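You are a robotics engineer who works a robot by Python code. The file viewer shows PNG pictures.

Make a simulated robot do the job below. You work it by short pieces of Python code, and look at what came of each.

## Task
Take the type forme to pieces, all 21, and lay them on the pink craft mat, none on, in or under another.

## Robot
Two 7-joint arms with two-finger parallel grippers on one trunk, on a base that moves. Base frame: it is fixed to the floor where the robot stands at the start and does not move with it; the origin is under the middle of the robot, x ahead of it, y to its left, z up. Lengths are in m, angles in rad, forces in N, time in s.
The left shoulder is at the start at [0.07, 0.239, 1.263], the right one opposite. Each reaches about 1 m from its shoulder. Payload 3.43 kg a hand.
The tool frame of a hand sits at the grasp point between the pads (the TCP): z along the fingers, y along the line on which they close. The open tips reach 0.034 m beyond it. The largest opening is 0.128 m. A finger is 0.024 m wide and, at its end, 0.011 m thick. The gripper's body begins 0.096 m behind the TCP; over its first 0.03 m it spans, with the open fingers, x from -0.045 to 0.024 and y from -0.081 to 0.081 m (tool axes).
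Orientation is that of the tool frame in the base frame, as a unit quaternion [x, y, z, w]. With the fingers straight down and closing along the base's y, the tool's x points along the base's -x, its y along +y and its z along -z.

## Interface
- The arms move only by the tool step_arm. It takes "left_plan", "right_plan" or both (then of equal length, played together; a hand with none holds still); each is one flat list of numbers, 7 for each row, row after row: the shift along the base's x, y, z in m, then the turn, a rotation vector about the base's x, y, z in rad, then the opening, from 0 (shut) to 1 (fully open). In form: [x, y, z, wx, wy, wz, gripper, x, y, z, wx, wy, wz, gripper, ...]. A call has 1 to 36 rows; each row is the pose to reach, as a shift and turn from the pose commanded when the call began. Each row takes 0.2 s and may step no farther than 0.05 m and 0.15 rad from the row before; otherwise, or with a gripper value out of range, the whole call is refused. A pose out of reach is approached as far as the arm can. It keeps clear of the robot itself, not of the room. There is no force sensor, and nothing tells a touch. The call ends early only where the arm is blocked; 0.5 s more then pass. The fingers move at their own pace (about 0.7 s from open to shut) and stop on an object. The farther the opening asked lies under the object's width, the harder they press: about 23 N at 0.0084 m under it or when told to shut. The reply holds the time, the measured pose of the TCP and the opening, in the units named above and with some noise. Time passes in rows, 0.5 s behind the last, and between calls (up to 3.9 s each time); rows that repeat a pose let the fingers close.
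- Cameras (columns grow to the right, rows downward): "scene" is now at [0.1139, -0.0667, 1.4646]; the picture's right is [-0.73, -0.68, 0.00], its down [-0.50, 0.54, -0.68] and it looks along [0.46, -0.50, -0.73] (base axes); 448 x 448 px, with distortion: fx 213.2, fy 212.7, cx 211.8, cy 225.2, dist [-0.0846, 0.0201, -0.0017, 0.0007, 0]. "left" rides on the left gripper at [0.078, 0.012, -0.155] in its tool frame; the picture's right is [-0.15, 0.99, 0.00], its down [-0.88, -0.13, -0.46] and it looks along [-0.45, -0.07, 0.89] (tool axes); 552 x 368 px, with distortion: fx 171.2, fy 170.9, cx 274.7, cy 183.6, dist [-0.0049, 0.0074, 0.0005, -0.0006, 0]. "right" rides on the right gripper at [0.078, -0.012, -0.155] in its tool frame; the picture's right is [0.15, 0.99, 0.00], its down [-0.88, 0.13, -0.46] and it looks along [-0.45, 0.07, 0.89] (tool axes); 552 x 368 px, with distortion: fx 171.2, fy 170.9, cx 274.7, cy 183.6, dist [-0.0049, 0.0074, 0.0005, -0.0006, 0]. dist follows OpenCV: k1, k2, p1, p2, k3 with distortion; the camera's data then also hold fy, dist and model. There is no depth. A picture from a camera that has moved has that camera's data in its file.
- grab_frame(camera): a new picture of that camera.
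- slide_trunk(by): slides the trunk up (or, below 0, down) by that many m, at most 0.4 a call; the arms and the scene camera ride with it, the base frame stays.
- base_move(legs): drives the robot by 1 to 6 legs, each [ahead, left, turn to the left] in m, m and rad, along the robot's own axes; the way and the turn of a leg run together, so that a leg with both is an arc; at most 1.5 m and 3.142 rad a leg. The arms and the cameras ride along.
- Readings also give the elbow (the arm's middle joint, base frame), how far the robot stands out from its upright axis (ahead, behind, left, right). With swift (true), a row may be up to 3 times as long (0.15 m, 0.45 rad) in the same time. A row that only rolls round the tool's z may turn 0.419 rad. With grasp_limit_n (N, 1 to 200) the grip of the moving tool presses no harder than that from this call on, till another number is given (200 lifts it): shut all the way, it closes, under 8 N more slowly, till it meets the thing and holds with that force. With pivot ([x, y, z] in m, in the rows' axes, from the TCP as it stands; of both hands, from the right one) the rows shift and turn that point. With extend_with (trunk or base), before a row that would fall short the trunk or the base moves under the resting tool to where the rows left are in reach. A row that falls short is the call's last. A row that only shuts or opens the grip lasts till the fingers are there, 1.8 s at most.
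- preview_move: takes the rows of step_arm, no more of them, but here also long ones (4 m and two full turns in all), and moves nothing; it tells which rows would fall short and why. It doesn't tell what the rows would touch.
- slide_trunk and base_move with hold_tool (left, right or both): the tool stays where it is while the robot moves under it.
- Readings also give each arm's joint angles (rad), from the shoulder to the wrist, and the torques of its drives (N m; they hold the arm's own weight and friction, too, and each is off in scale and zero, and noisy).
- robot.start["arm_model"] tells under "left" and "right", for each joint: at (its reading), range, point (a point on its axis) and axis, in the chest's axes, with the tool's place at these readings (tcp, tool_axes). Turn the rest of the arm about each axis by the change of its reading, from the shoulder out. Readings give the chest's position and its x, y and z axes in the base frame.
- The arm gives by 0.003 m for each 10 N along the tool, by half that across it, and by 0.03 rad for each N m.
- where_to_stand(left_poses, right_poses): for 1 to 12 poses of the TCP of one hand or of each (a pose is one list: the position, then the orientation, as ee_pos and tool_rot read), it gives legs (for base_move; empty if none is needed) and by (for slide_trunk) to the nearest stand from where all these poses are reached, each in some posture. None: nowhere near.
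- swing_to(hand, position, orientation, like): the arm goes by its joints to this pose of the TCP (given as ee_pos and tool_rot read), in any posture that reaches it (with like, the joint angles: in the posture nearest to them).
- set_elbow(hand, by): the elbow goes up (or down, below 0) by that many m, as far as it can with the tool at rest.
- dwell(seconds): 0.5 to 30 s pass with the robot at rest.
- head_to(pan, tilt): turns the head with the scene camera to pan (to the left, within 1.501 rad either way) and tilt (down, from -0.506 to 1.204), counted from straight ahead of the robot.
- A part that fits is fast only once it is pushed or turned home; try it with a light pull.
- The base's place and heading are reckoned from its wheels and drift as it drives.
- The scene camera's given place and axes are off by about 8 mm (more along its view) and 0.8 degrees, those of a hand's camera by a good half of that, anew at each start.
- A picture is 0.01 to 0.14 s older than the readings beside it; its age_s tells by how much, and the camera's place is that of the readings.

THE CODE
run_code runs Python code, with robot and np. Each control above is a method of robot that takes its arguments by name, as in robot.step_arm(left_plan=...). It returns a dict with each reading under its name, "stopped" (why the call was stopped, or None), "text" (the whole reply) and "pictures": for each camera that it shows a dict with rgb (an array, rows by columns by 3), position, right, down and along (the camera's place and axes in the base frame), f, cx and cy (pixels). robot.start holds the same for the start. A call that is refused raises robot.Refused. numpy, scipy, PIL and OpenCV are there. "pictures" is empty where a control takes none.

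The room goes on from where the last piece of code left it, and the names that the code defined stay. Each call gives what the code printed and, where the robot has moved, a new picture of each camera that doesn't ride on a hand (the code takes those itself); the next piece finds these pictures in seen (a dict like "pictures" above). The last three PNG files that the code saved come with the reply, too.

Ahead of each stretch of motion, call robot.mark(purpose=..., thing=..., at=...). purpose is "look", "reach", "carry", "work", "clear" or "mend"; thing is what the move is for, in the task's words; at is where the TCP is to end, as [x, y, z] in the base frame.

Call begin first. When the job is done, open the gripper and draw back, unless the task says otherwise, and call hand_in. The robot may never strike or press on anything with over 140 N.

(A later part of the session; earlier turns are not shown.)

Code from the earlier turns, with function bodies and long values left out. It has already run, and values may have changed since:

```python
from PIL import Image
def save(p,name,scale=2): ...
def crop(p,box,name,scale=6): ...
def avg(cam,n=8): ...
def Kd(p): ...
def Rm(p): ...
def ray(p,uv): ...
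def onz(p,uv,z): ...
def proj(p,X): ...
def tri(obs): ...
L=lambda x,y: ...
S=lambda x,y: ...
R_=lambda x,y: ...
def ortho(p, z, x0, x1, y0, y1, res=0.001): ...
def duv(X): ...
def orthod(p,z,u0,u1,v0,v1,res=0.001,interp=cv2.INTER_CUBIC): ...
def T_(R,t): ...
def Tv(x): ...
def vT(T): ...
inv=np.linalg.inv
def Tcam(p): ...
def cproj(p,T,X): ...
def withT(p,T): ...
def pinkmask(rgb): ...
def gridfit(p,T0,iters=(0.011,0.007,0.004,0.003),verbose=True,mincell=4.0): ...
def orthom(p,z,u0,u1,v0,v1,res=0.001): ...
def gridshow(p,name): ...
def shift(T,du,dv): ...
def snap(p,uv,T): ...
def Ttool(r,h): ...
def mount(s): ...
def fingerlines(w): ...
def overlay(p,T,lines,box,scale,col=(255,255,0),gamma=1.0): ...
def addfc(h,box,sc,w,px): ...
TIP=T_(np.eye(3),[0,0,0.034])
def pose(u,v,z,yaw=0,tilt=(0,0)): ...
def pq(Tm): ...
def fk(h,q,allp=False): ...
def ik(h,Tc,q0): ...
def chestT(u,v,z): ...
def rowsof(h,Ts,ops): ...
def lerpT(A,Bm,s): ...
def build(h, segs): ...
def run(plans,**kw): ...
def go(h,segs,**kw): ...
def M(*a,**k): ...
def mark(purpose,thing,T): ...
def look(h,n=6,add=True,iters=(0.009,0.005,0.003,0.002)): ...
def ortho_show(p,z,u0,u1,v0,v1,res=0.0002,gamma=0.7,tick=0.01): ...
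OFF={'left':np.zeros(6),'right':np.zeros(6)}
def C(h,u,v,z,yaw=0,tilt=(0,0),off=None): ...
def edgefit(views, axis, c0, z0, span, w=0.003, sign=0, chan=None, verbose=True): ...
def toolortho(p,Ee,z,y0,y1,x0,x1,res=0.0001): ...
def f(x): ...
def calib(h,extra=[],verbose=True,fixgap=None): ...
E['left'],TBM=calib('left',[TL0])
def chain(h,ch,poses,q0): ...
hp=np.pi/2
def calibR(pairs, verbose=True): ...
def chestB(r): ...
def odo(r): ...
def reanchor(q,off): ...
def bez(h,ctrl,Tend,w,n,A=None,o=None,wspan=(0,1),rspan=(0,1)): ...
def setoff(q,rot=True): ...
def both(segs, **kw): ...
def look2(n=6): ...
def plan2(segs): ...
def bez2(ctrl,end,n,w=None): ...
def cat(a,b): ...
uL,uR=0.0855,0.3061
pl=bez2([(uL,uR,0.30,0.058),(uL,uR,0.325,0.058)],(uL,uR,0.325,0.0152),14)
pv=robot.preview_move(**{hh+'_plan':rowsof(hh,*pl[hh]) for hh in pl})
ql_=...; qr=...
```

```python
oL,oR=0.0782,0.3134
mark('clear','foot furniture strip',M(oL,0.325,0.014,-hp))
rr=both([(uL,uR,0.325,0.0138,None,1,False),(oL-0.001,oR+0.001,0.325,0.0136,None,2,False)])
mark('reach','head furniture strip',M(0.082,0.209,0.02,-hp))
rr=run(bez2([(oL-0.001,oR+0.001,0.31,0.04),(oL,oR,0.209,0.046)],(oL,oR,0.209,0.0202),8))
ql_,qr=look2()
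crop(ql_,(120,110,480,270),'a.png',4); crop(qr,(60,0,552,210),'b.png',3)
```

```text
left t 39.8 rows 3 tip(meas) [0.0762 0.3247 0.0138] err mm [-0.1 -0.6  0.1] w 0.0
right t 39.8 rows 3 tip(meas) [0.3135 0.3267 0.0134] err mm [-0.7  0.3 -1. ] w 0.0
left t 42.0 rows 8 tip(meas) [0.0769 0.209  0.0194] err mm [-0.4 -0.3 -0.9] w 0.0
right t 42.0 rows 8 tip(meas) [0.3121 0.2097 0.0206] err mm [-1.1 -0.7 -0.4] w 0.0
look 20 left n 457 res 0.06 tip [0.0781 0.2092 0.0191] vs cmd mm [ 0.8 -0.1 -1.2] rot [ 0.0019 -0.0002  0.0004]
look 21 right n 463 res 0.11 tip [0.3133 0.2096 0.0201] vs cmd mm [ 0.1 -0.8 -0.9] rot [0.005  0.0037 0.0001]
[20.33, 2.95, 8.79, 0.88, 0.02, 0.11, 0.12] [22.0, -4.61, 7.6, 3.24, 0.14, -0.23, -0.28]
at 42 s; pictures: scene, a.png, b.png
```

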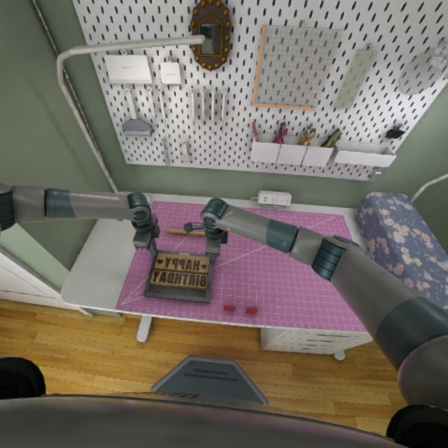

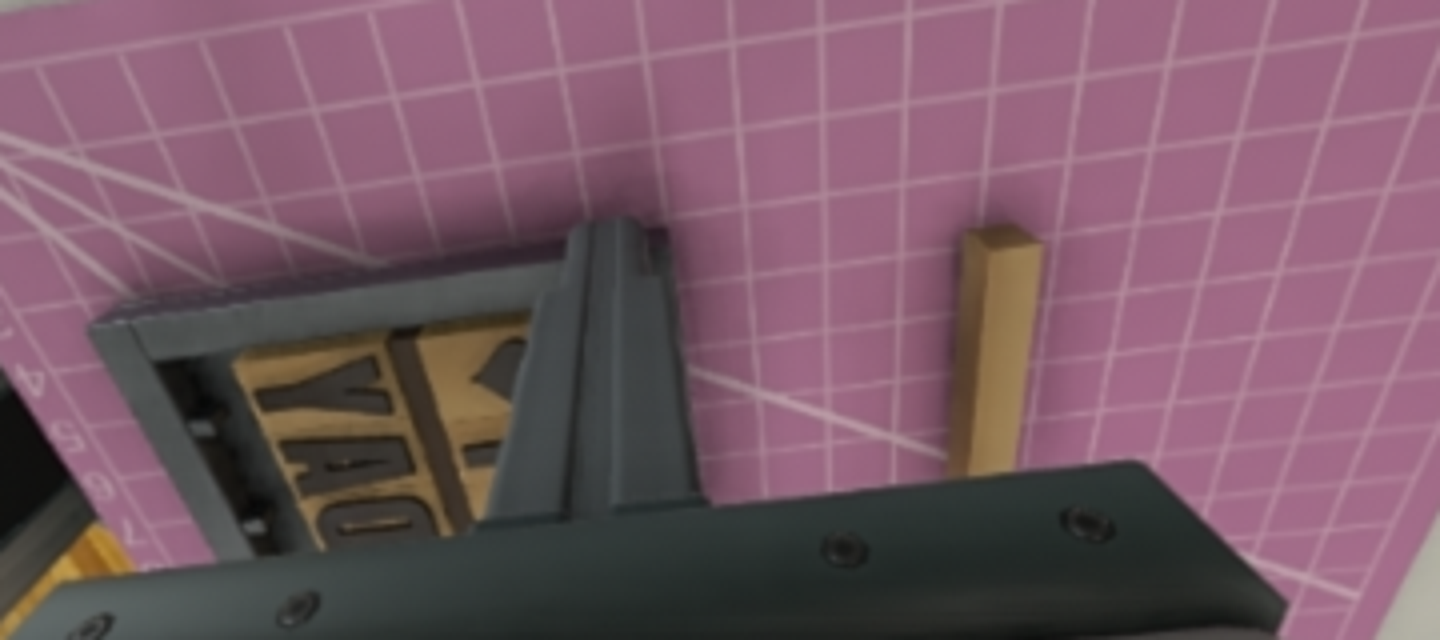

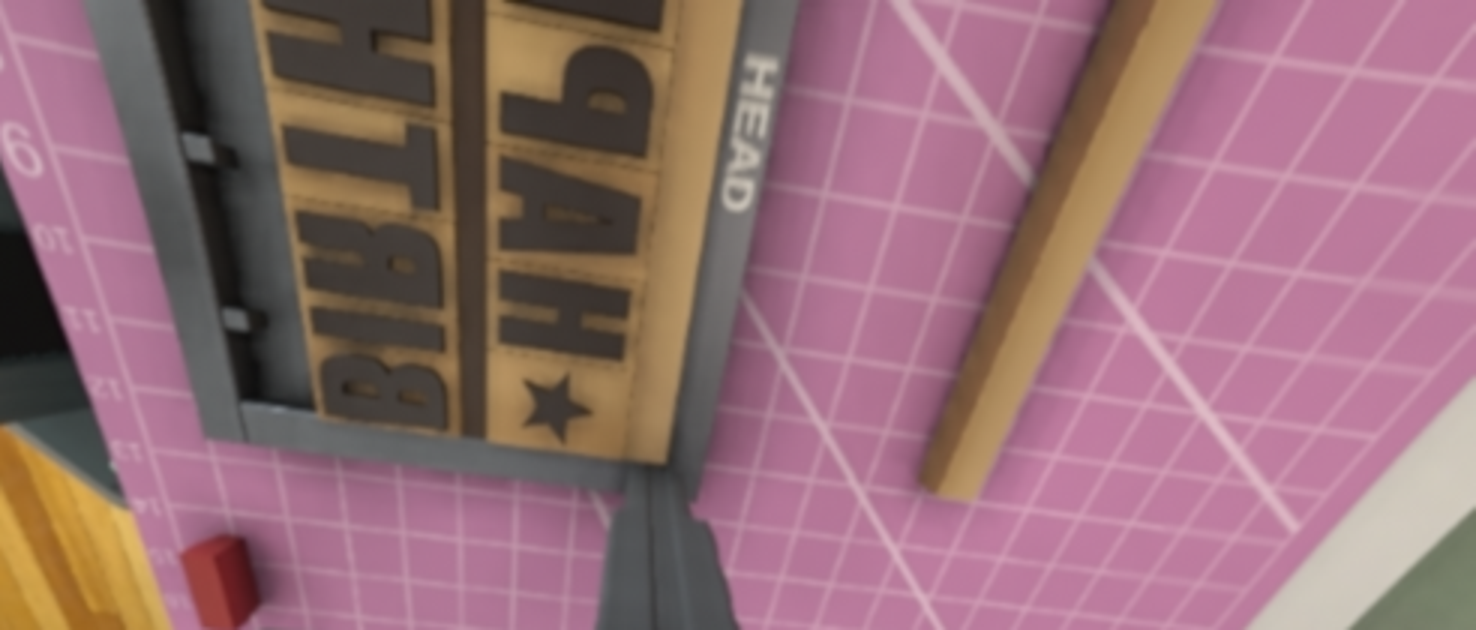

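```python
OFF['left'][:3]=[0.0008,-0.0002,-0.0008]; OFF['right'][:3]=[0.0001,-0.0008,-0.0009]
mark('work','head furniture strip',M(0.085,0.2088,0.02,-hp))
rr=both([(uL,uR,0.2088,0.0203,None,3,False),(uL,uR,0.2088,0.0205,None,1,False)])
mark('carry','head furniture strip',M(uL,0.2995,0.0138,-hp))
rr=both([(uL,uR,0.2088,0.046,None,5,True)])
ql_,qr=look2()
crop(ql_,(120,110,480,270),'a.png',4); crop(qr,(60,0,552,210),'b.png',3)
```

```text
left t 43.1 rows 4 tip(meas) [0.0817 0.2111 0.0209] err mm [-3.   2.1 -0.4] w 0.0
right t 43.1 rows 4 tip(meas) [0.3089 0.2082 0.0203] err mm [ 2.9 -1.4 -1.1] w 0.0
left t 44.6 rows 5 tip(meas) [0.0811 0.2092 0.0458] err mm [-3.6  0.2 -1. ] w 0.0
right t 44.6 rows 5 tip(meas) [0.3096 0.2107 0.0452] err mm [ 3.6  1.1 -1.7] w 0.0
look 22 left n 483 res 0.06 tip [0.0818 0.2082 0.0453] vs cmd mm [-2.9 -0.8 -1.5] rot [-0.      0.0094  0.0026]
look 23 right n 535 res 0.11 tip [0.3091 0.2098 0.0449] vs cmd mm [ 3.1  0.2 -2. ] rot [ 0.0057 -0.0049 -0.0017]
[21.29, -0.4, 10.82, 2.91, 0.65, 1.55, 0.11] [22.55, -7.54, 8.66, 5.16, 0.54, -1.64, -0.2]
at 45 s; pictures: scene, a.png, b.png
```

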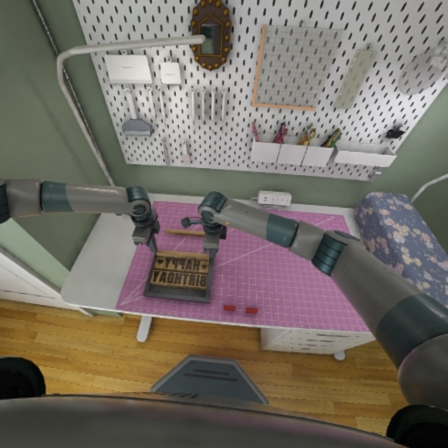

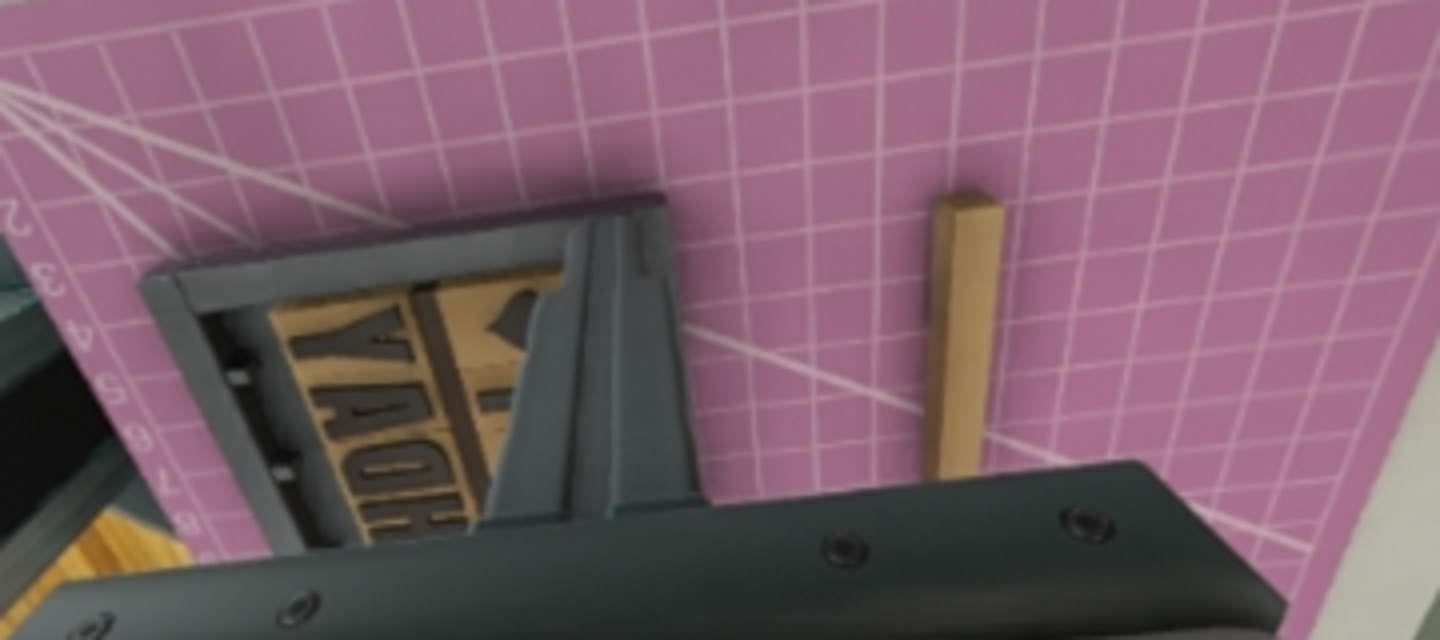

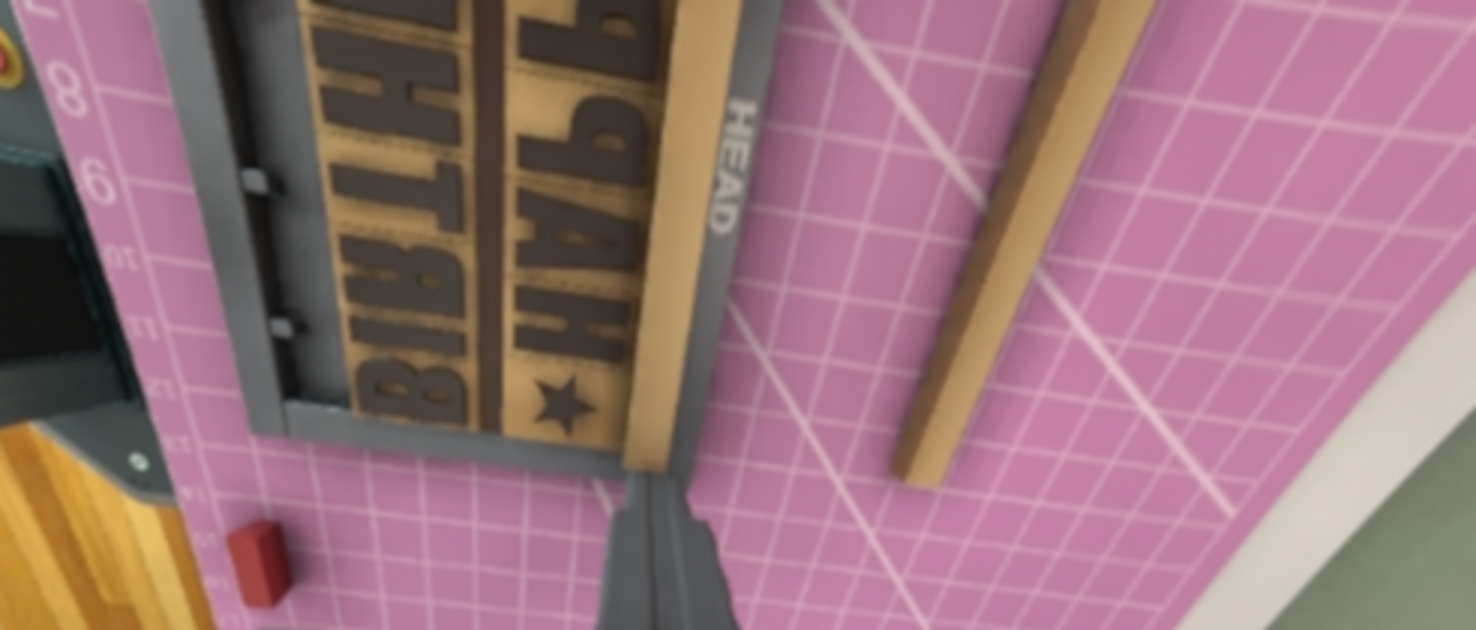

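```python
pl=bez2([(uL,uR,0.285,0.05),(uL,uR,0.2995,0.045)],(uL,uR,0.2995,0.0141),8)
rr=run(pl); ql_,qr=look2(3)
mark('clear','head furniture strip',M(oL,0.2995,0.014,-hp))
rr=both([(oL-0.001,oR+0.001,0.2995,0.0139,None,2,False)])
mark('reach','BIRTHDAY line of type',M(0.082,0.11,0.02,-hp))
rr=run(bez2([(oL-0.001,oR+0.001,0.29,0.045),(oL-0.001,oR+0.001,0.11,0.05)],(oL,oR,0.11,0.0205),10))
ql_,qr=look2()
crop(ql_,(120,110,480,270),'a.png',4); crop(qr,(120,0,552,210),'b.png',3.4)
```

```text
left t 46.6 rows 8 tip(meas) [0.0821 0.2994 0.0138] err mm [-2.6 -0.3 -1.1] w 0.0
right t 46.6 rows 8 tip(meas) [0.31   0.3013 0.0136] err mm [ 4.   1.  -1.4] w 0.0
look 24 left n 388 res 0.06 tip [0.0823 0.2982 0.0142] vs cmd mm [-2.4 -1.5 -0.7] rot [-0.0012  0.0079  0.0028]
look 25 right n 464 res 0.11 tip [0.3097 0.3002 0.0135] vs cmd mm [ 3.7 -0.1 -1.5] rot [ 0.0038 -0.0037 -0.0016]
[23.25, -2.08, 9.99, 1.77, 0.79, 1.45, 0.22] [24.4, -9.1, 6.65, 4.22, 0.69, -1.61, -0.27]
left t 47.6 rows 2 tip(meas) [0.0762 0.3014 0.0149] err mm [-0.2  1.7  0.2] w 0.0
right t 47.6 rows 2 tip(meas) [0.3145 0.2999 0.0131] err mm [ 0.2 -0.4 -1.7] w 0.0
left t 50.0 rows 10 tip(meas) [0.0782 0.1113 0.0212] err mm [ 0.8  1.1 -0.1] w 0.0
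right t 50.0 rows 10 tip(meas) [0.3136 0.11   0.0204] err mm [ 0.3 -0.8 -1. ] w 0.0
look 26 left n 439 res 0.06 tip [0.0776 0.1097 0.0201] vs cmd mm [ 0.2 -0.5 -1.2] rot [0.0017 0.0009 0.0002]
look 27 right n 386 res 0.09 tip [0.3138 0.1097 0.0203] vs cmd mm [ 0.5 -1.1 -1.1] rot [ 0.0049  0.0022 -0.001 ]
[16.87, 4.62, 7.86, 2.03, -0.07, 0.24, 0.15] [18.64, -4.5, 7.37, 3.74, 0.09, -0.22, -0.25]
at 50 s; pictures: scene, a.png, b.png
```

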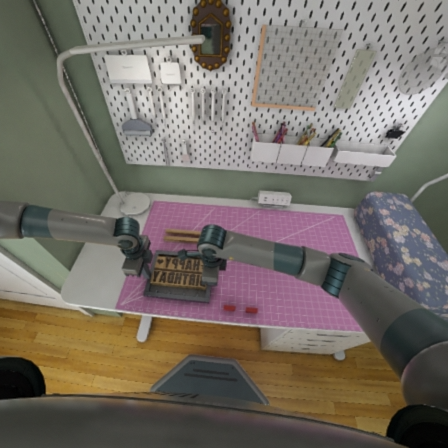

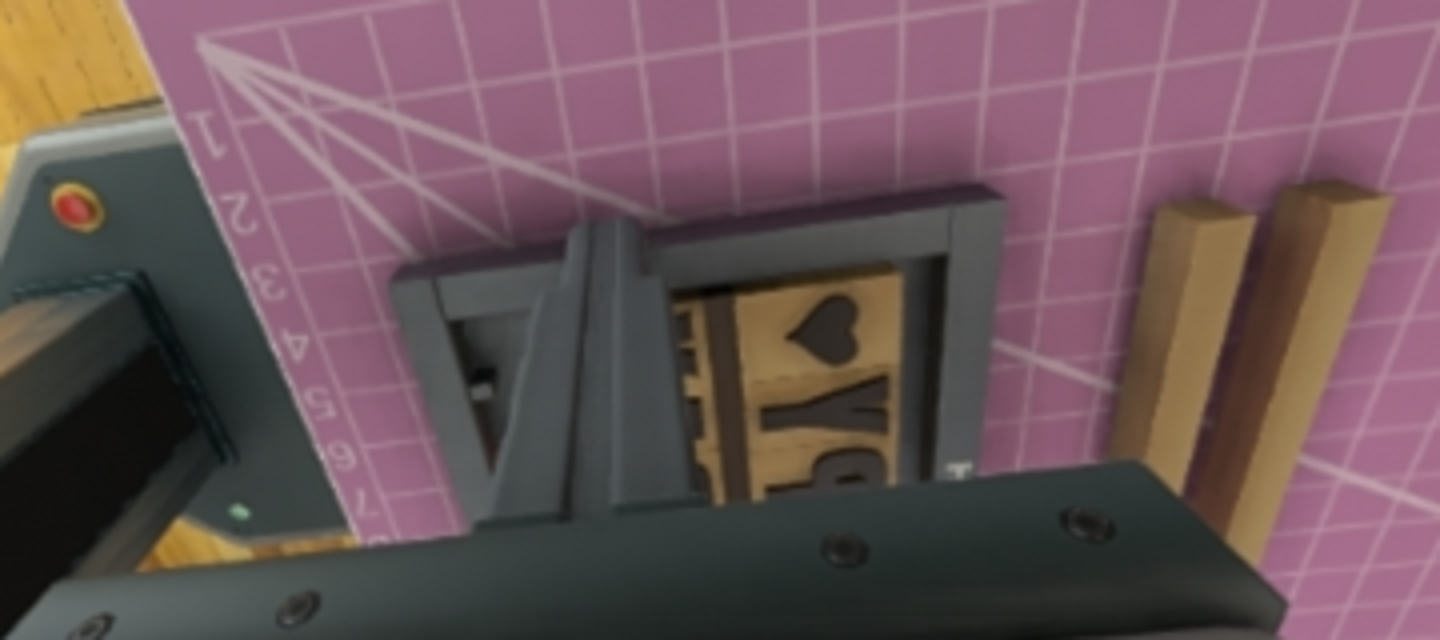

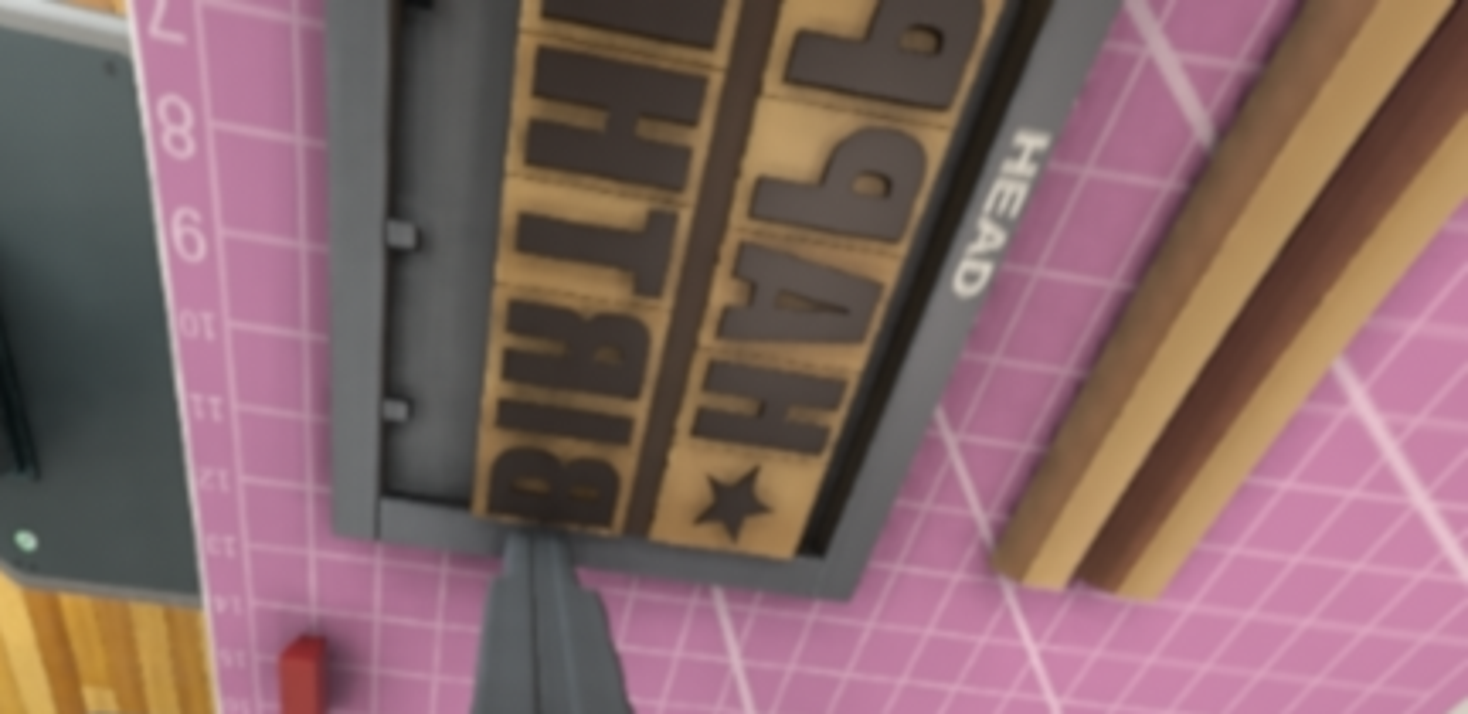

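```python
mark('work','BIRTHDAY line of type',M(uL,0.09,0.0205,-hp))
rr=both([(uL+0.0003,uR-0.0003,0.11,0.021,None,3,False),(uL+0.0003,uR-0.0003,0.0897,0.021,None,6,True)])
ql_,qr=look2()
crop(ql_,(120,110,480,270),'a.png',4); crop(qr,(120,0,552,210),'b.png',3.4)
```

```text
left t 52.2 rows 9 tip(meas) [0.0826 0.091  0.0214] err mm [-2.4  1.1 -0.4] w 0.0
right t 52.2 rows 9 tip(meas) [0.3079 0.0911 0.0201] err mm [ 2.2  0.6 -1.8] w 0.0
look 28 left n 427 res 0.06 tip [0.0834 0.0905 0.021 ] vs cmd mm [-1.6  0.6 -0.8] rot [0.0022 0.0075 0.0018]
look 29 right n 386 res 0.09 tip [0.3084 0.0907 0.0202] vs cmd mm [ 2.7  0.2 -1.7] rot [ 0.0048 -0.004  -0.0022]
[16.07, 2.1, 8.34, 3.95, 0.29, 1.33, 0.14] [18.09, -6.26, 7.18, 5.05, 0.15, -1.26, -0.2]
at 52 s; pictures: scene, a.png, b.png
```

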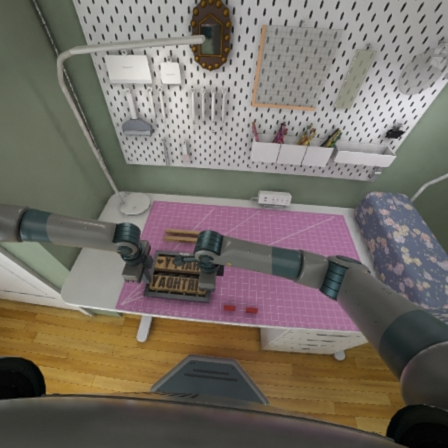

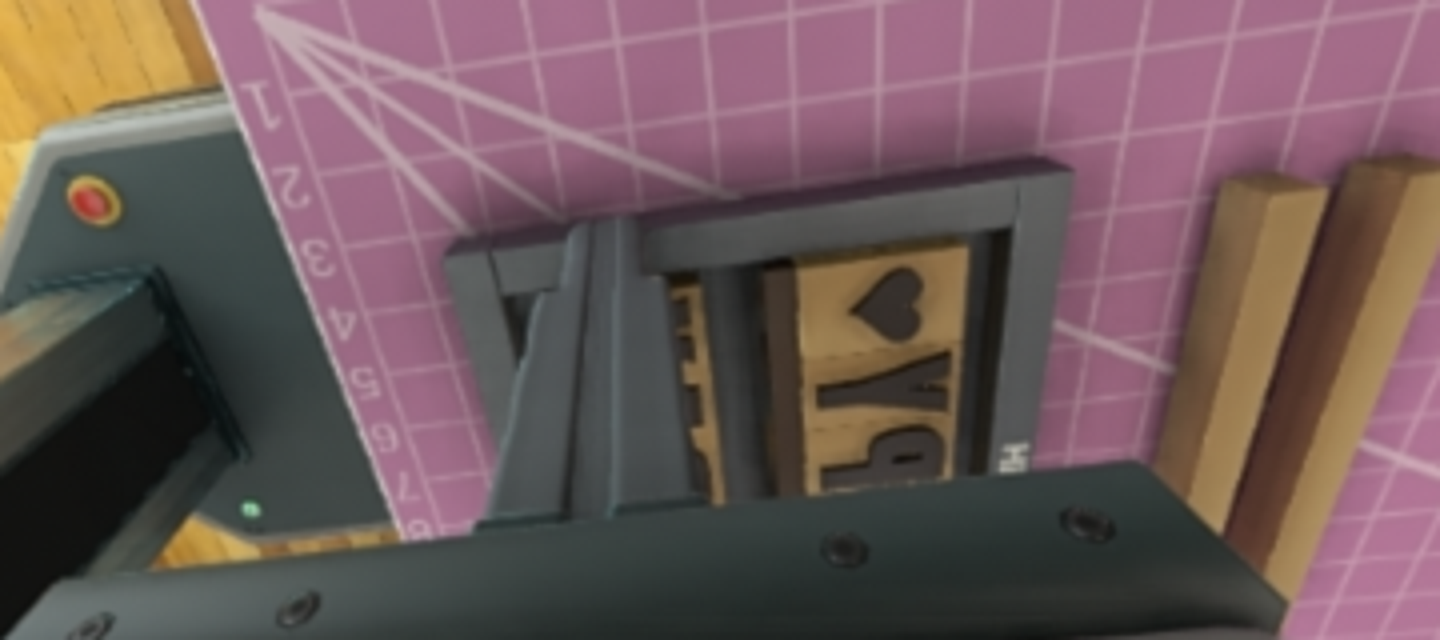

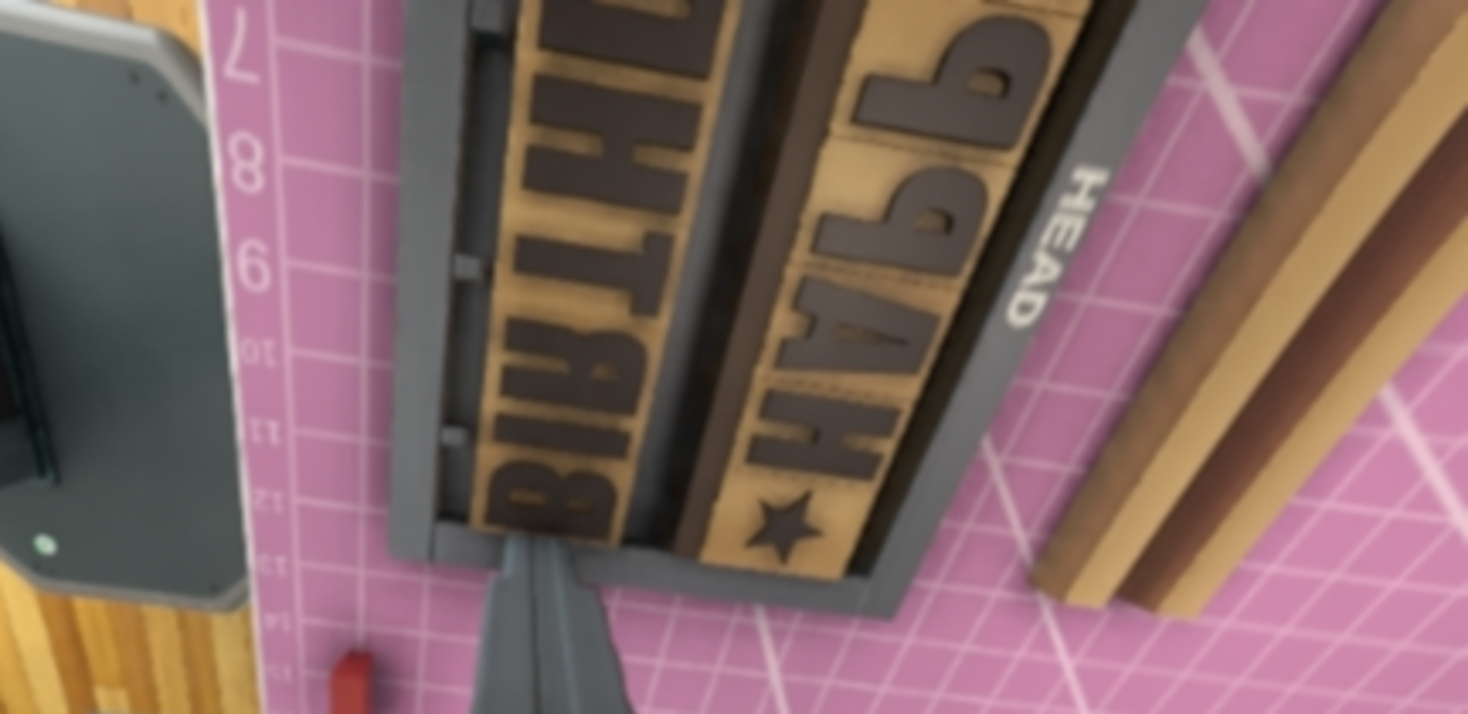

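```python
mark('reach','dark spacing strip (reglet)',M(0.082,0.1318,0.02,-hp))
rr=both([(oL,oR,0.0897,0.0207,None,2,False),(oL,oR,0.1318,0.0205,None,4,True)])
ql_,qr=look2()
crop(ql_,(200,130,400,250),'a.png',5); crop(qr,(220,90,400,210),'b.png',5)
Image.fromarray(ortho_show(qr,0.0264,0.14,0.33,0.03,0.24,0.0002,0.8)).save('c.png')
```

```text
left t 53.9 rows 6 tip(meas) [0.0767 0.1305 0.0225] err mm [-0.7 -1.5  1.2] w 0.0
right t 53.9 rows 6 tip(meas) [0.3132 0.132  0.0207] err mm [-0.1 -0.6 -0.7] w 0.0
look 30 left n 449 res 0.06 tip [0.0775 0.1306 0.0204] vs cmd mm [ 0.1 -1.4 -0.9] rot [ 0.0004  0.0001 -0.0002]
look 31 right n 389 res 0.10 tip [0.314  0.1312 0.0203] vs cmd mm [ 0.7 -1.4 -1.1] rot [ 0.004   0.0025 -0.0009]
[18.11, 3.07, 8.27, 1.62, -0.12, 0.2, 0.18] [20.01, -4.13, 7.04, 3.83, -0.03, -0.34, -0.22]
at 54 s; pictures: scene, a.png, b.png, c.png
```

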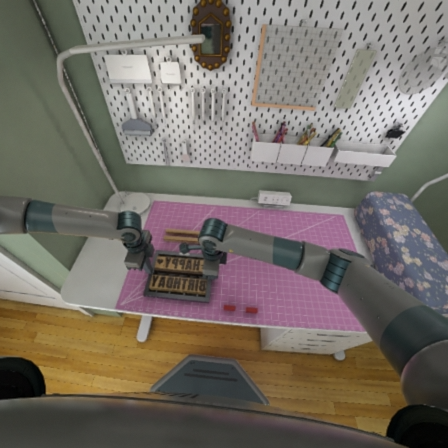

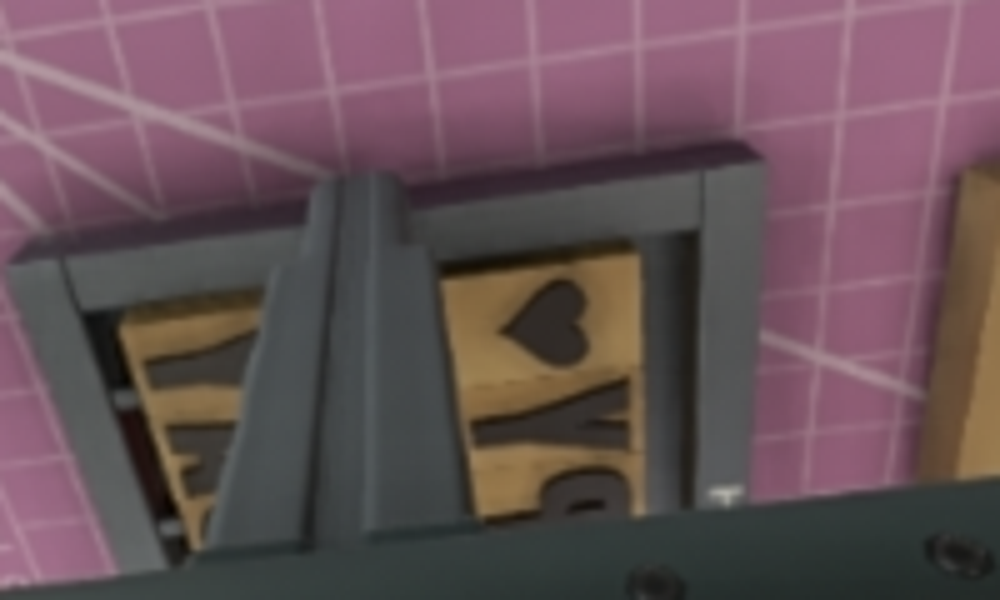

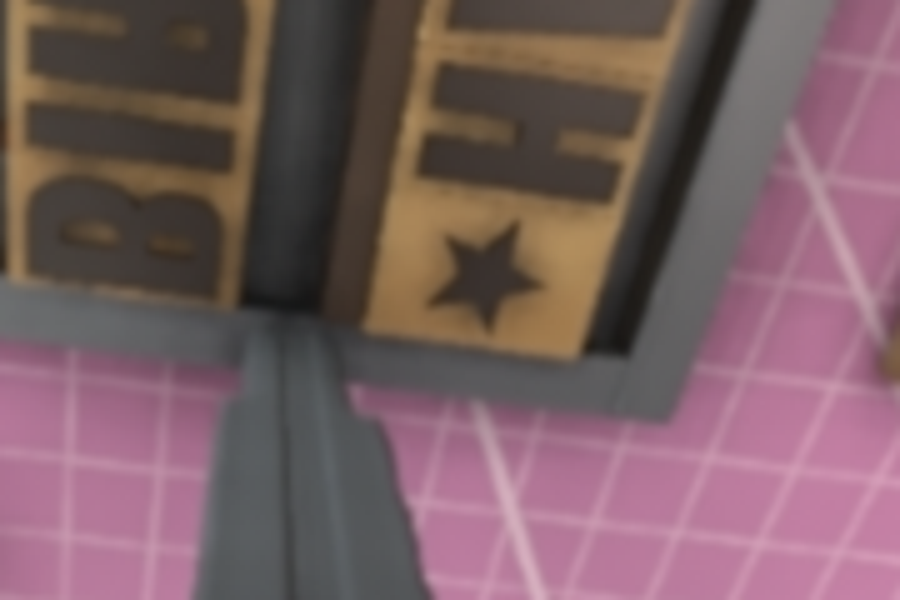

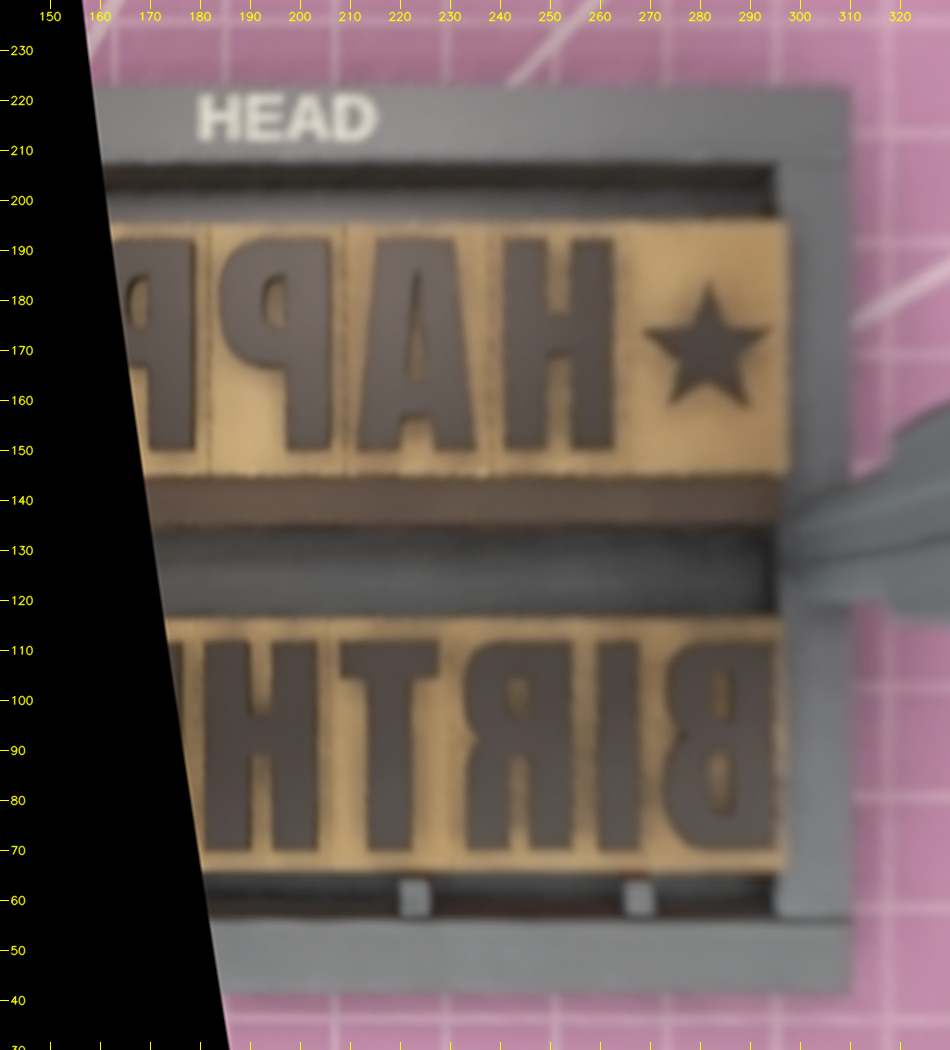

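```python
OFF['left'][:3]=[0.0003,-0.0014,-0.0009]; OFF['right'][:3]=[0.0005,-0.0006,-0.0011]
mark('work','dark spacing strip (reglet)',M(0.085,0.1325,0.02,-hp))
rr=both([(uL-0.0003,uR+0.0003,0.1324,0.0204,None,3,False),(uL-0.0003,uR+0.0003,0.1324,0.0204,None,1,False)])
ql_,qr=look2(3)
crop(qr,(220,90,400,210),'c.png',5)
```

```text
left t 54.9 rows 4 tip(meas) [0.0829 0.1341 0.0213] err mm [-2.   0.3 -0. ] w 0.0
right t 54.9 rows 4 tip(meas) [0.3085 0.1321 0.0192] err mm [ 2.6 -0.9 -2.3] w 0.0
look 32 left n 459 res 0.06 tip [0.0829 0.1329 0.021 ] vs cmd mm [-2.  -0.9 -0.3] rot [0.0006 0.0061 0.0028]
look 33 right n 392 res 0.10 tip [0.309  0.132  0.0205] vs cmd mm [ 3.1 -1.  -1. ] rot [ 0.0039 -0.0021 -0.0021]
[18.7, 0.11, 9.3, 3.12, 0.18, 1.63, 0.19] [20.18, -7.44, 7.77, 4.33, 0.16, -1.59, -0.24]
at 55 s; pictures: scene, c.png
```

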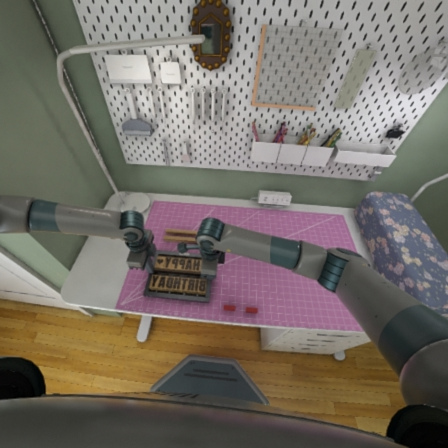

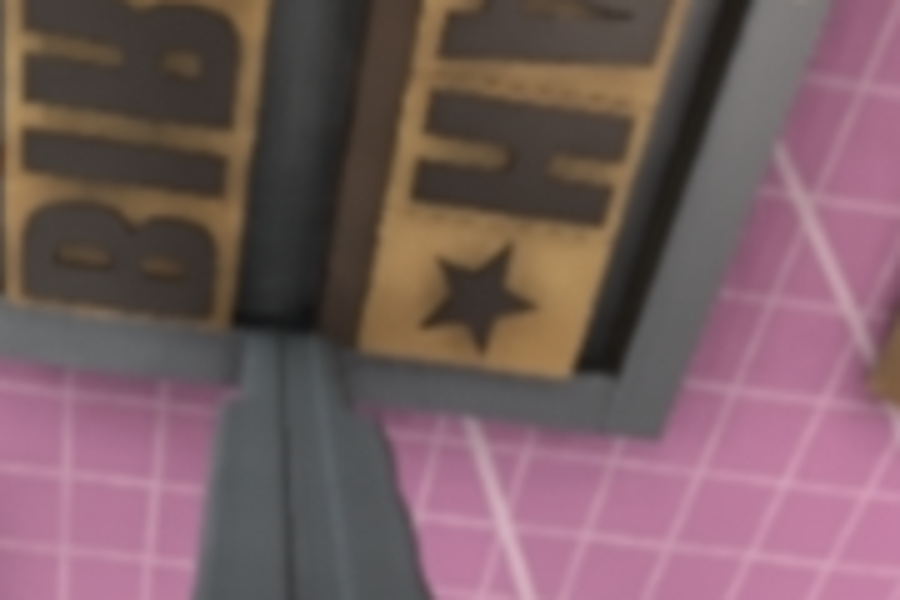

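```python
mark('carry','dark spacing strip (reglet)',M(uL,0.252,0.0148,-hp))
rr=both([(uL,uR,0.1295,0.023,None,2,False),(uL,uR,0.1295,0.053,None,6,True)])
ql_,qr=look2(4)
crop(ql_,(200,130,400,250),'a.png',5); crop(qr,(120,0,552,210),'b.png',3.4)
```

```text
left t 57.0 rows 8 tip(meas) [0.0823 0.13   0.0537] err mm [-2.9 -0.9 -0.2] w 0.0
right t 57.0 rows 8 tip(meas) [0.3095 0.1293 0.0502] err mm [ 3.9 -0.8 -3.9] w 0.0
look 34 left n 521 res 0.06 tip [0.0828 0.1306 0.0536] vs cmd mm [-2.4 -0.3 -0.3] rot [0.001  0.0097 0.0015]
look 35 right n 487 res 0.09 tip [0.3087 0.1293 0.0517] vs cmd mm [ 3.1 -0.8 -2.4] rot [ 0.0048 -0.0062 -0.0024]
[18.66, 0.53, 10.08, 3.48, 0.41, 1.83, 0.11] [20.71, -8.05, 8.46, 4.91, 0.39, -1.74, -0.23]
at 57 s; pictures: scene, a.png, b.png
```

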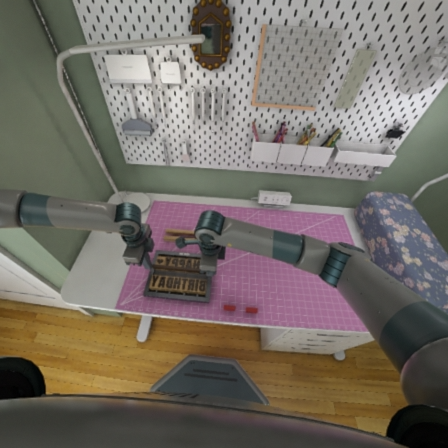

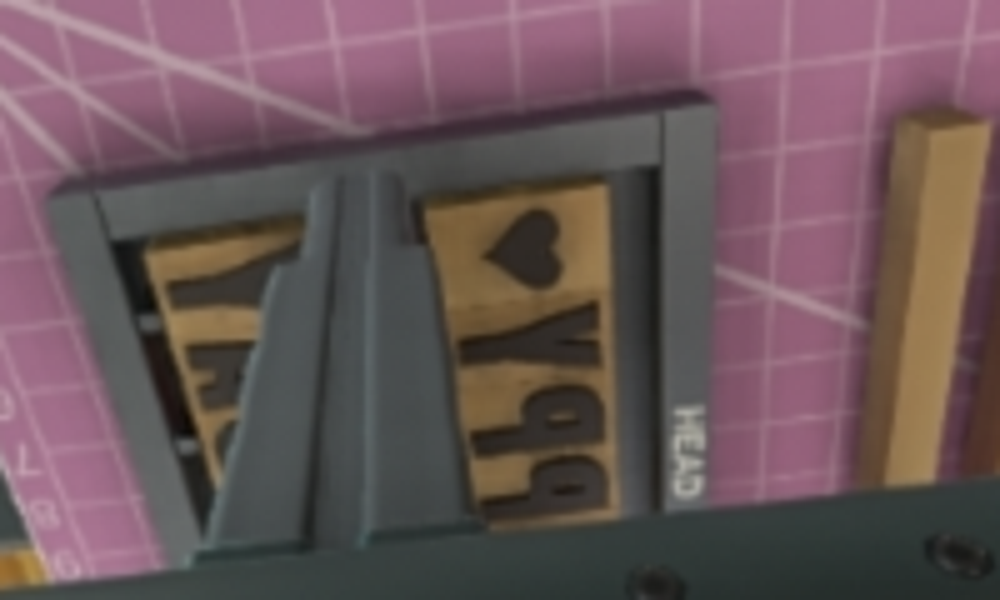

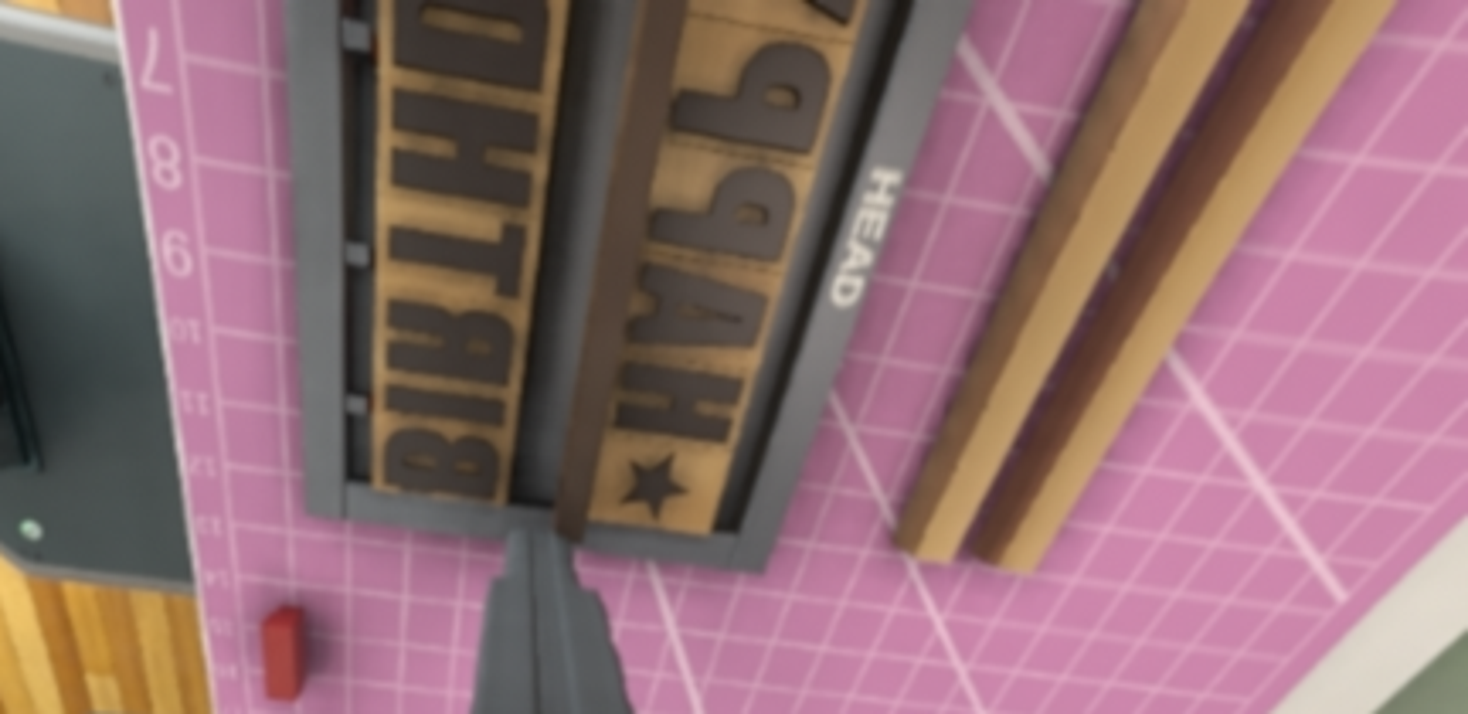

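```python
pl=bez2([(uL,uR,0.245,0.06),(uL,uR,0.25,0.058)],(uL,uR,0.25,0.0143),11)
print([tuple(np.round((inv(TBM)@a_@TIP)[1:3,3],4)) for a_ in pl['left'][0]])
rr=run(pl); ql_,qr=look2(4)
crop(qr,(120,0,552,210),'b.png',3.4)
```

```text
[(np.float64(0.1359), np.float64(0.0542)), (np.float64(0.1459), np.float64(0.0547)), (np.float64(0.1599), np.float64(0.0554)), (np.float64(0.1768), np.float64(0.056)), (np.float64(0.1954), np.float64(0.0564)), (np.float64(0.2146), np.float64(0.056)), (np.float64(0.2329), np.float64(0.0531)), (np.float64(0.2464), np.float64(0.0435)), (np.float64(0.2504), np.float64(0.0302)), (np.float64(0.2512), np.float64(0.0202)), (np.float64(0.2514), np.float64(0.0152))]
left t 59.7 rows 11 tip(meas) [0.0833 0.2519 0.0153] err mm [-1.9  0.5  0.1] w 0.0
right t 59.7 rows 11 tip(meas) [0.3086 0.2491 0.0144] err mm [ 3.  -1.5 -1. ] w 0.0
look 36 left n 403 res 0.06 tip [0.0828 0.251  0.0149] vs cmd mm [-2.4 -0.4 -0.3] rot [0.0017 0.0082 0.0018]
look 37 right n 412 res 0.11 tip [0.3087 0.2494 0.0144] vs cmd mm [ 3.1 -1.2 -1. ] rot [ 0.0053 -0.0036 -0.0023]
[21.92, -1.41, 10.25, 2.44, 0.57, 1.57, 0.19] [21.63, -8.21, 6.77, 4.79, 0.74, -1.62, -0.25]
at 60 s; pictures: scene, b.png
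```

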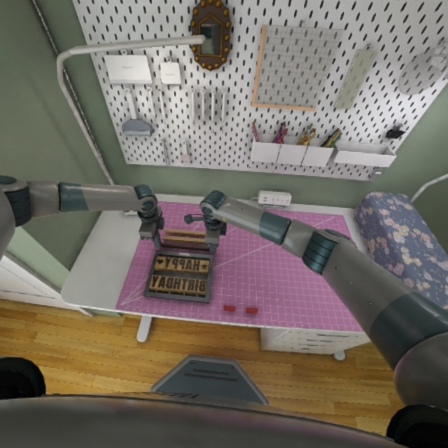

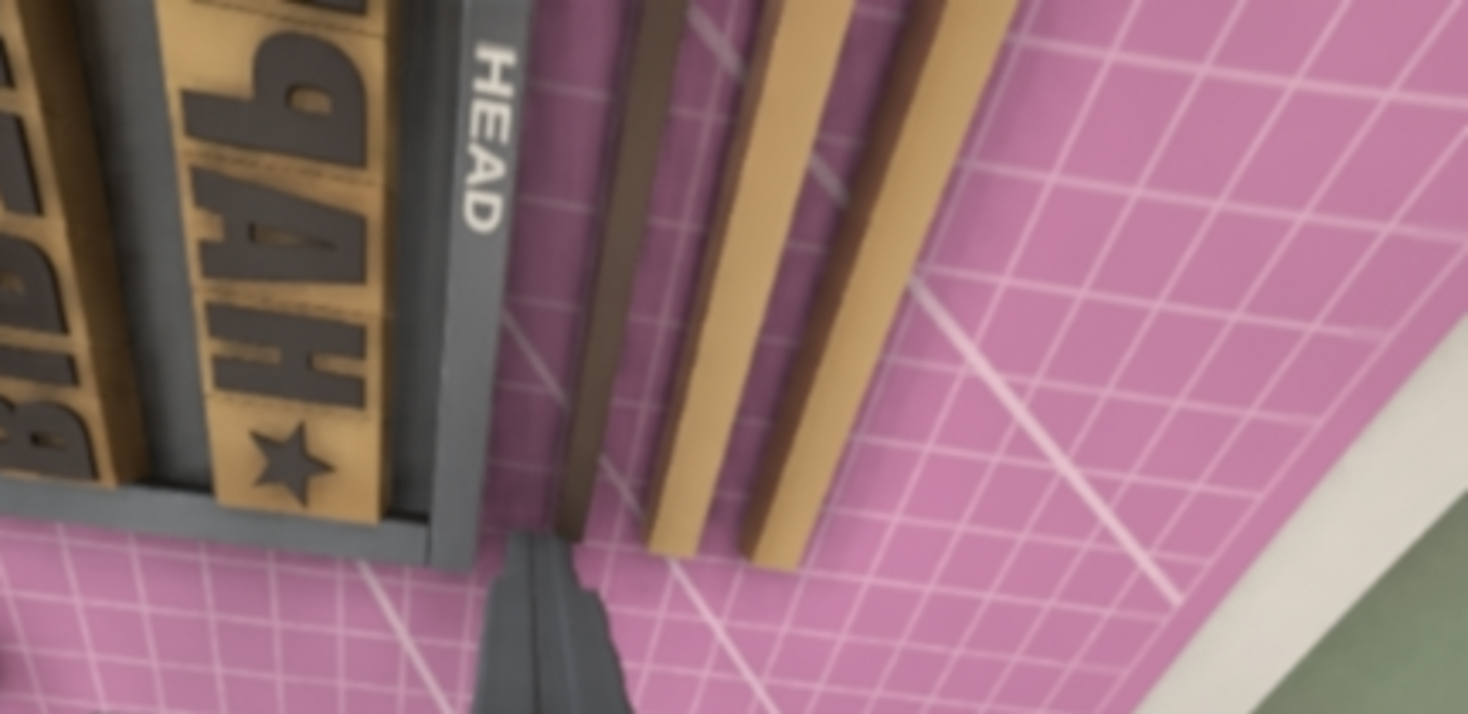

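```python
mark('clear','dark spacing strip (reglet)',M(oL,0.25,0.014,-hp))
rr=both([(oL-0.001,oR+0.001,0.25,0.0141,None,2,False)])
OFF['left']=np.array([0.0003,-0.0008,-0.0006,0.0005,0.0,0.0])
pl={'left':bez('left',[(0.074,0.245,0.06),(0.105,0.175,0.075)],C('left',0.1095,0.1703,0.036,-hp),0.061,14,wspan=(0.2,0.7)),
    'right':bez('right',[(0.32,0.25,0.09),(0.55,0.17,0.15)],C('right',0.78,0.07,0.15,-hp+0.6),0.06,14,wspan=(0.3,1))}
n=len(pl['right'][0])
pl['left']=bez('left',[(0.074,0.245,0.06),(0.105,0.175,0.075)],C('left',0.1095,0.1703,0.036,-hp),0.061,n,wspan=(0.2,0.7))
pv=robot.preview_move(**{hh+'_plan':rowsof(hh,*pl[hh]) for hh in pl}); print(pv['text'],n)
if 'short' not in pv['text']:
    mark('reach','heart block',M(0.1095,0.1703,0.0202,-hp))
    rr=run(pl); print(inv(TBM)@np.r_[rr['right_elbow'],1],inv(TBM)@np.r_[rr['left_elbow'],1])
    q=look('left',6); crop(q,(120,110,480,270),'a.png',4)
    Image.fromarray(ortho_show(q,0.0264,0.06,0.30,0.03,0.27,0.00025,0.8)).save('b.png')
```

```text
left t 60.4 rows 2 tip(meas) [0.0782 0.2526 0.0165] err mm [1.3 1.2 1.5] w 0.0
right t 60.4 rows 2 tip(meas) [0.3136 0.2505 0.0147] err mm [-0.3 -0.1 -0.5] w 0.0
every row is in reach 17
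left t 65.2 rows 17 tip(meas) [0.1101 0.1711 0.0374] err mm [0.9 0.  0.8] w 0.061
right t 65.2 rows 17 tip(meas) [0.7813 0.068  0.1496] err mm [ 1.8 -2.6 -1.5] w 0.0599
[ 0.9951 -0.1875  0.5057  1.    ] [-0.1663  0.034   0.4546  1.    ]
look 38 left n 459 res 0.07 tip [0.1094 0.1704 0.0366] vs cmd mm [ 0.2 -0.7 -0. ] rot [ 0.0046 -0.0005  0.0011]
at 65 s; pictures: scene, a.png, b.png
```

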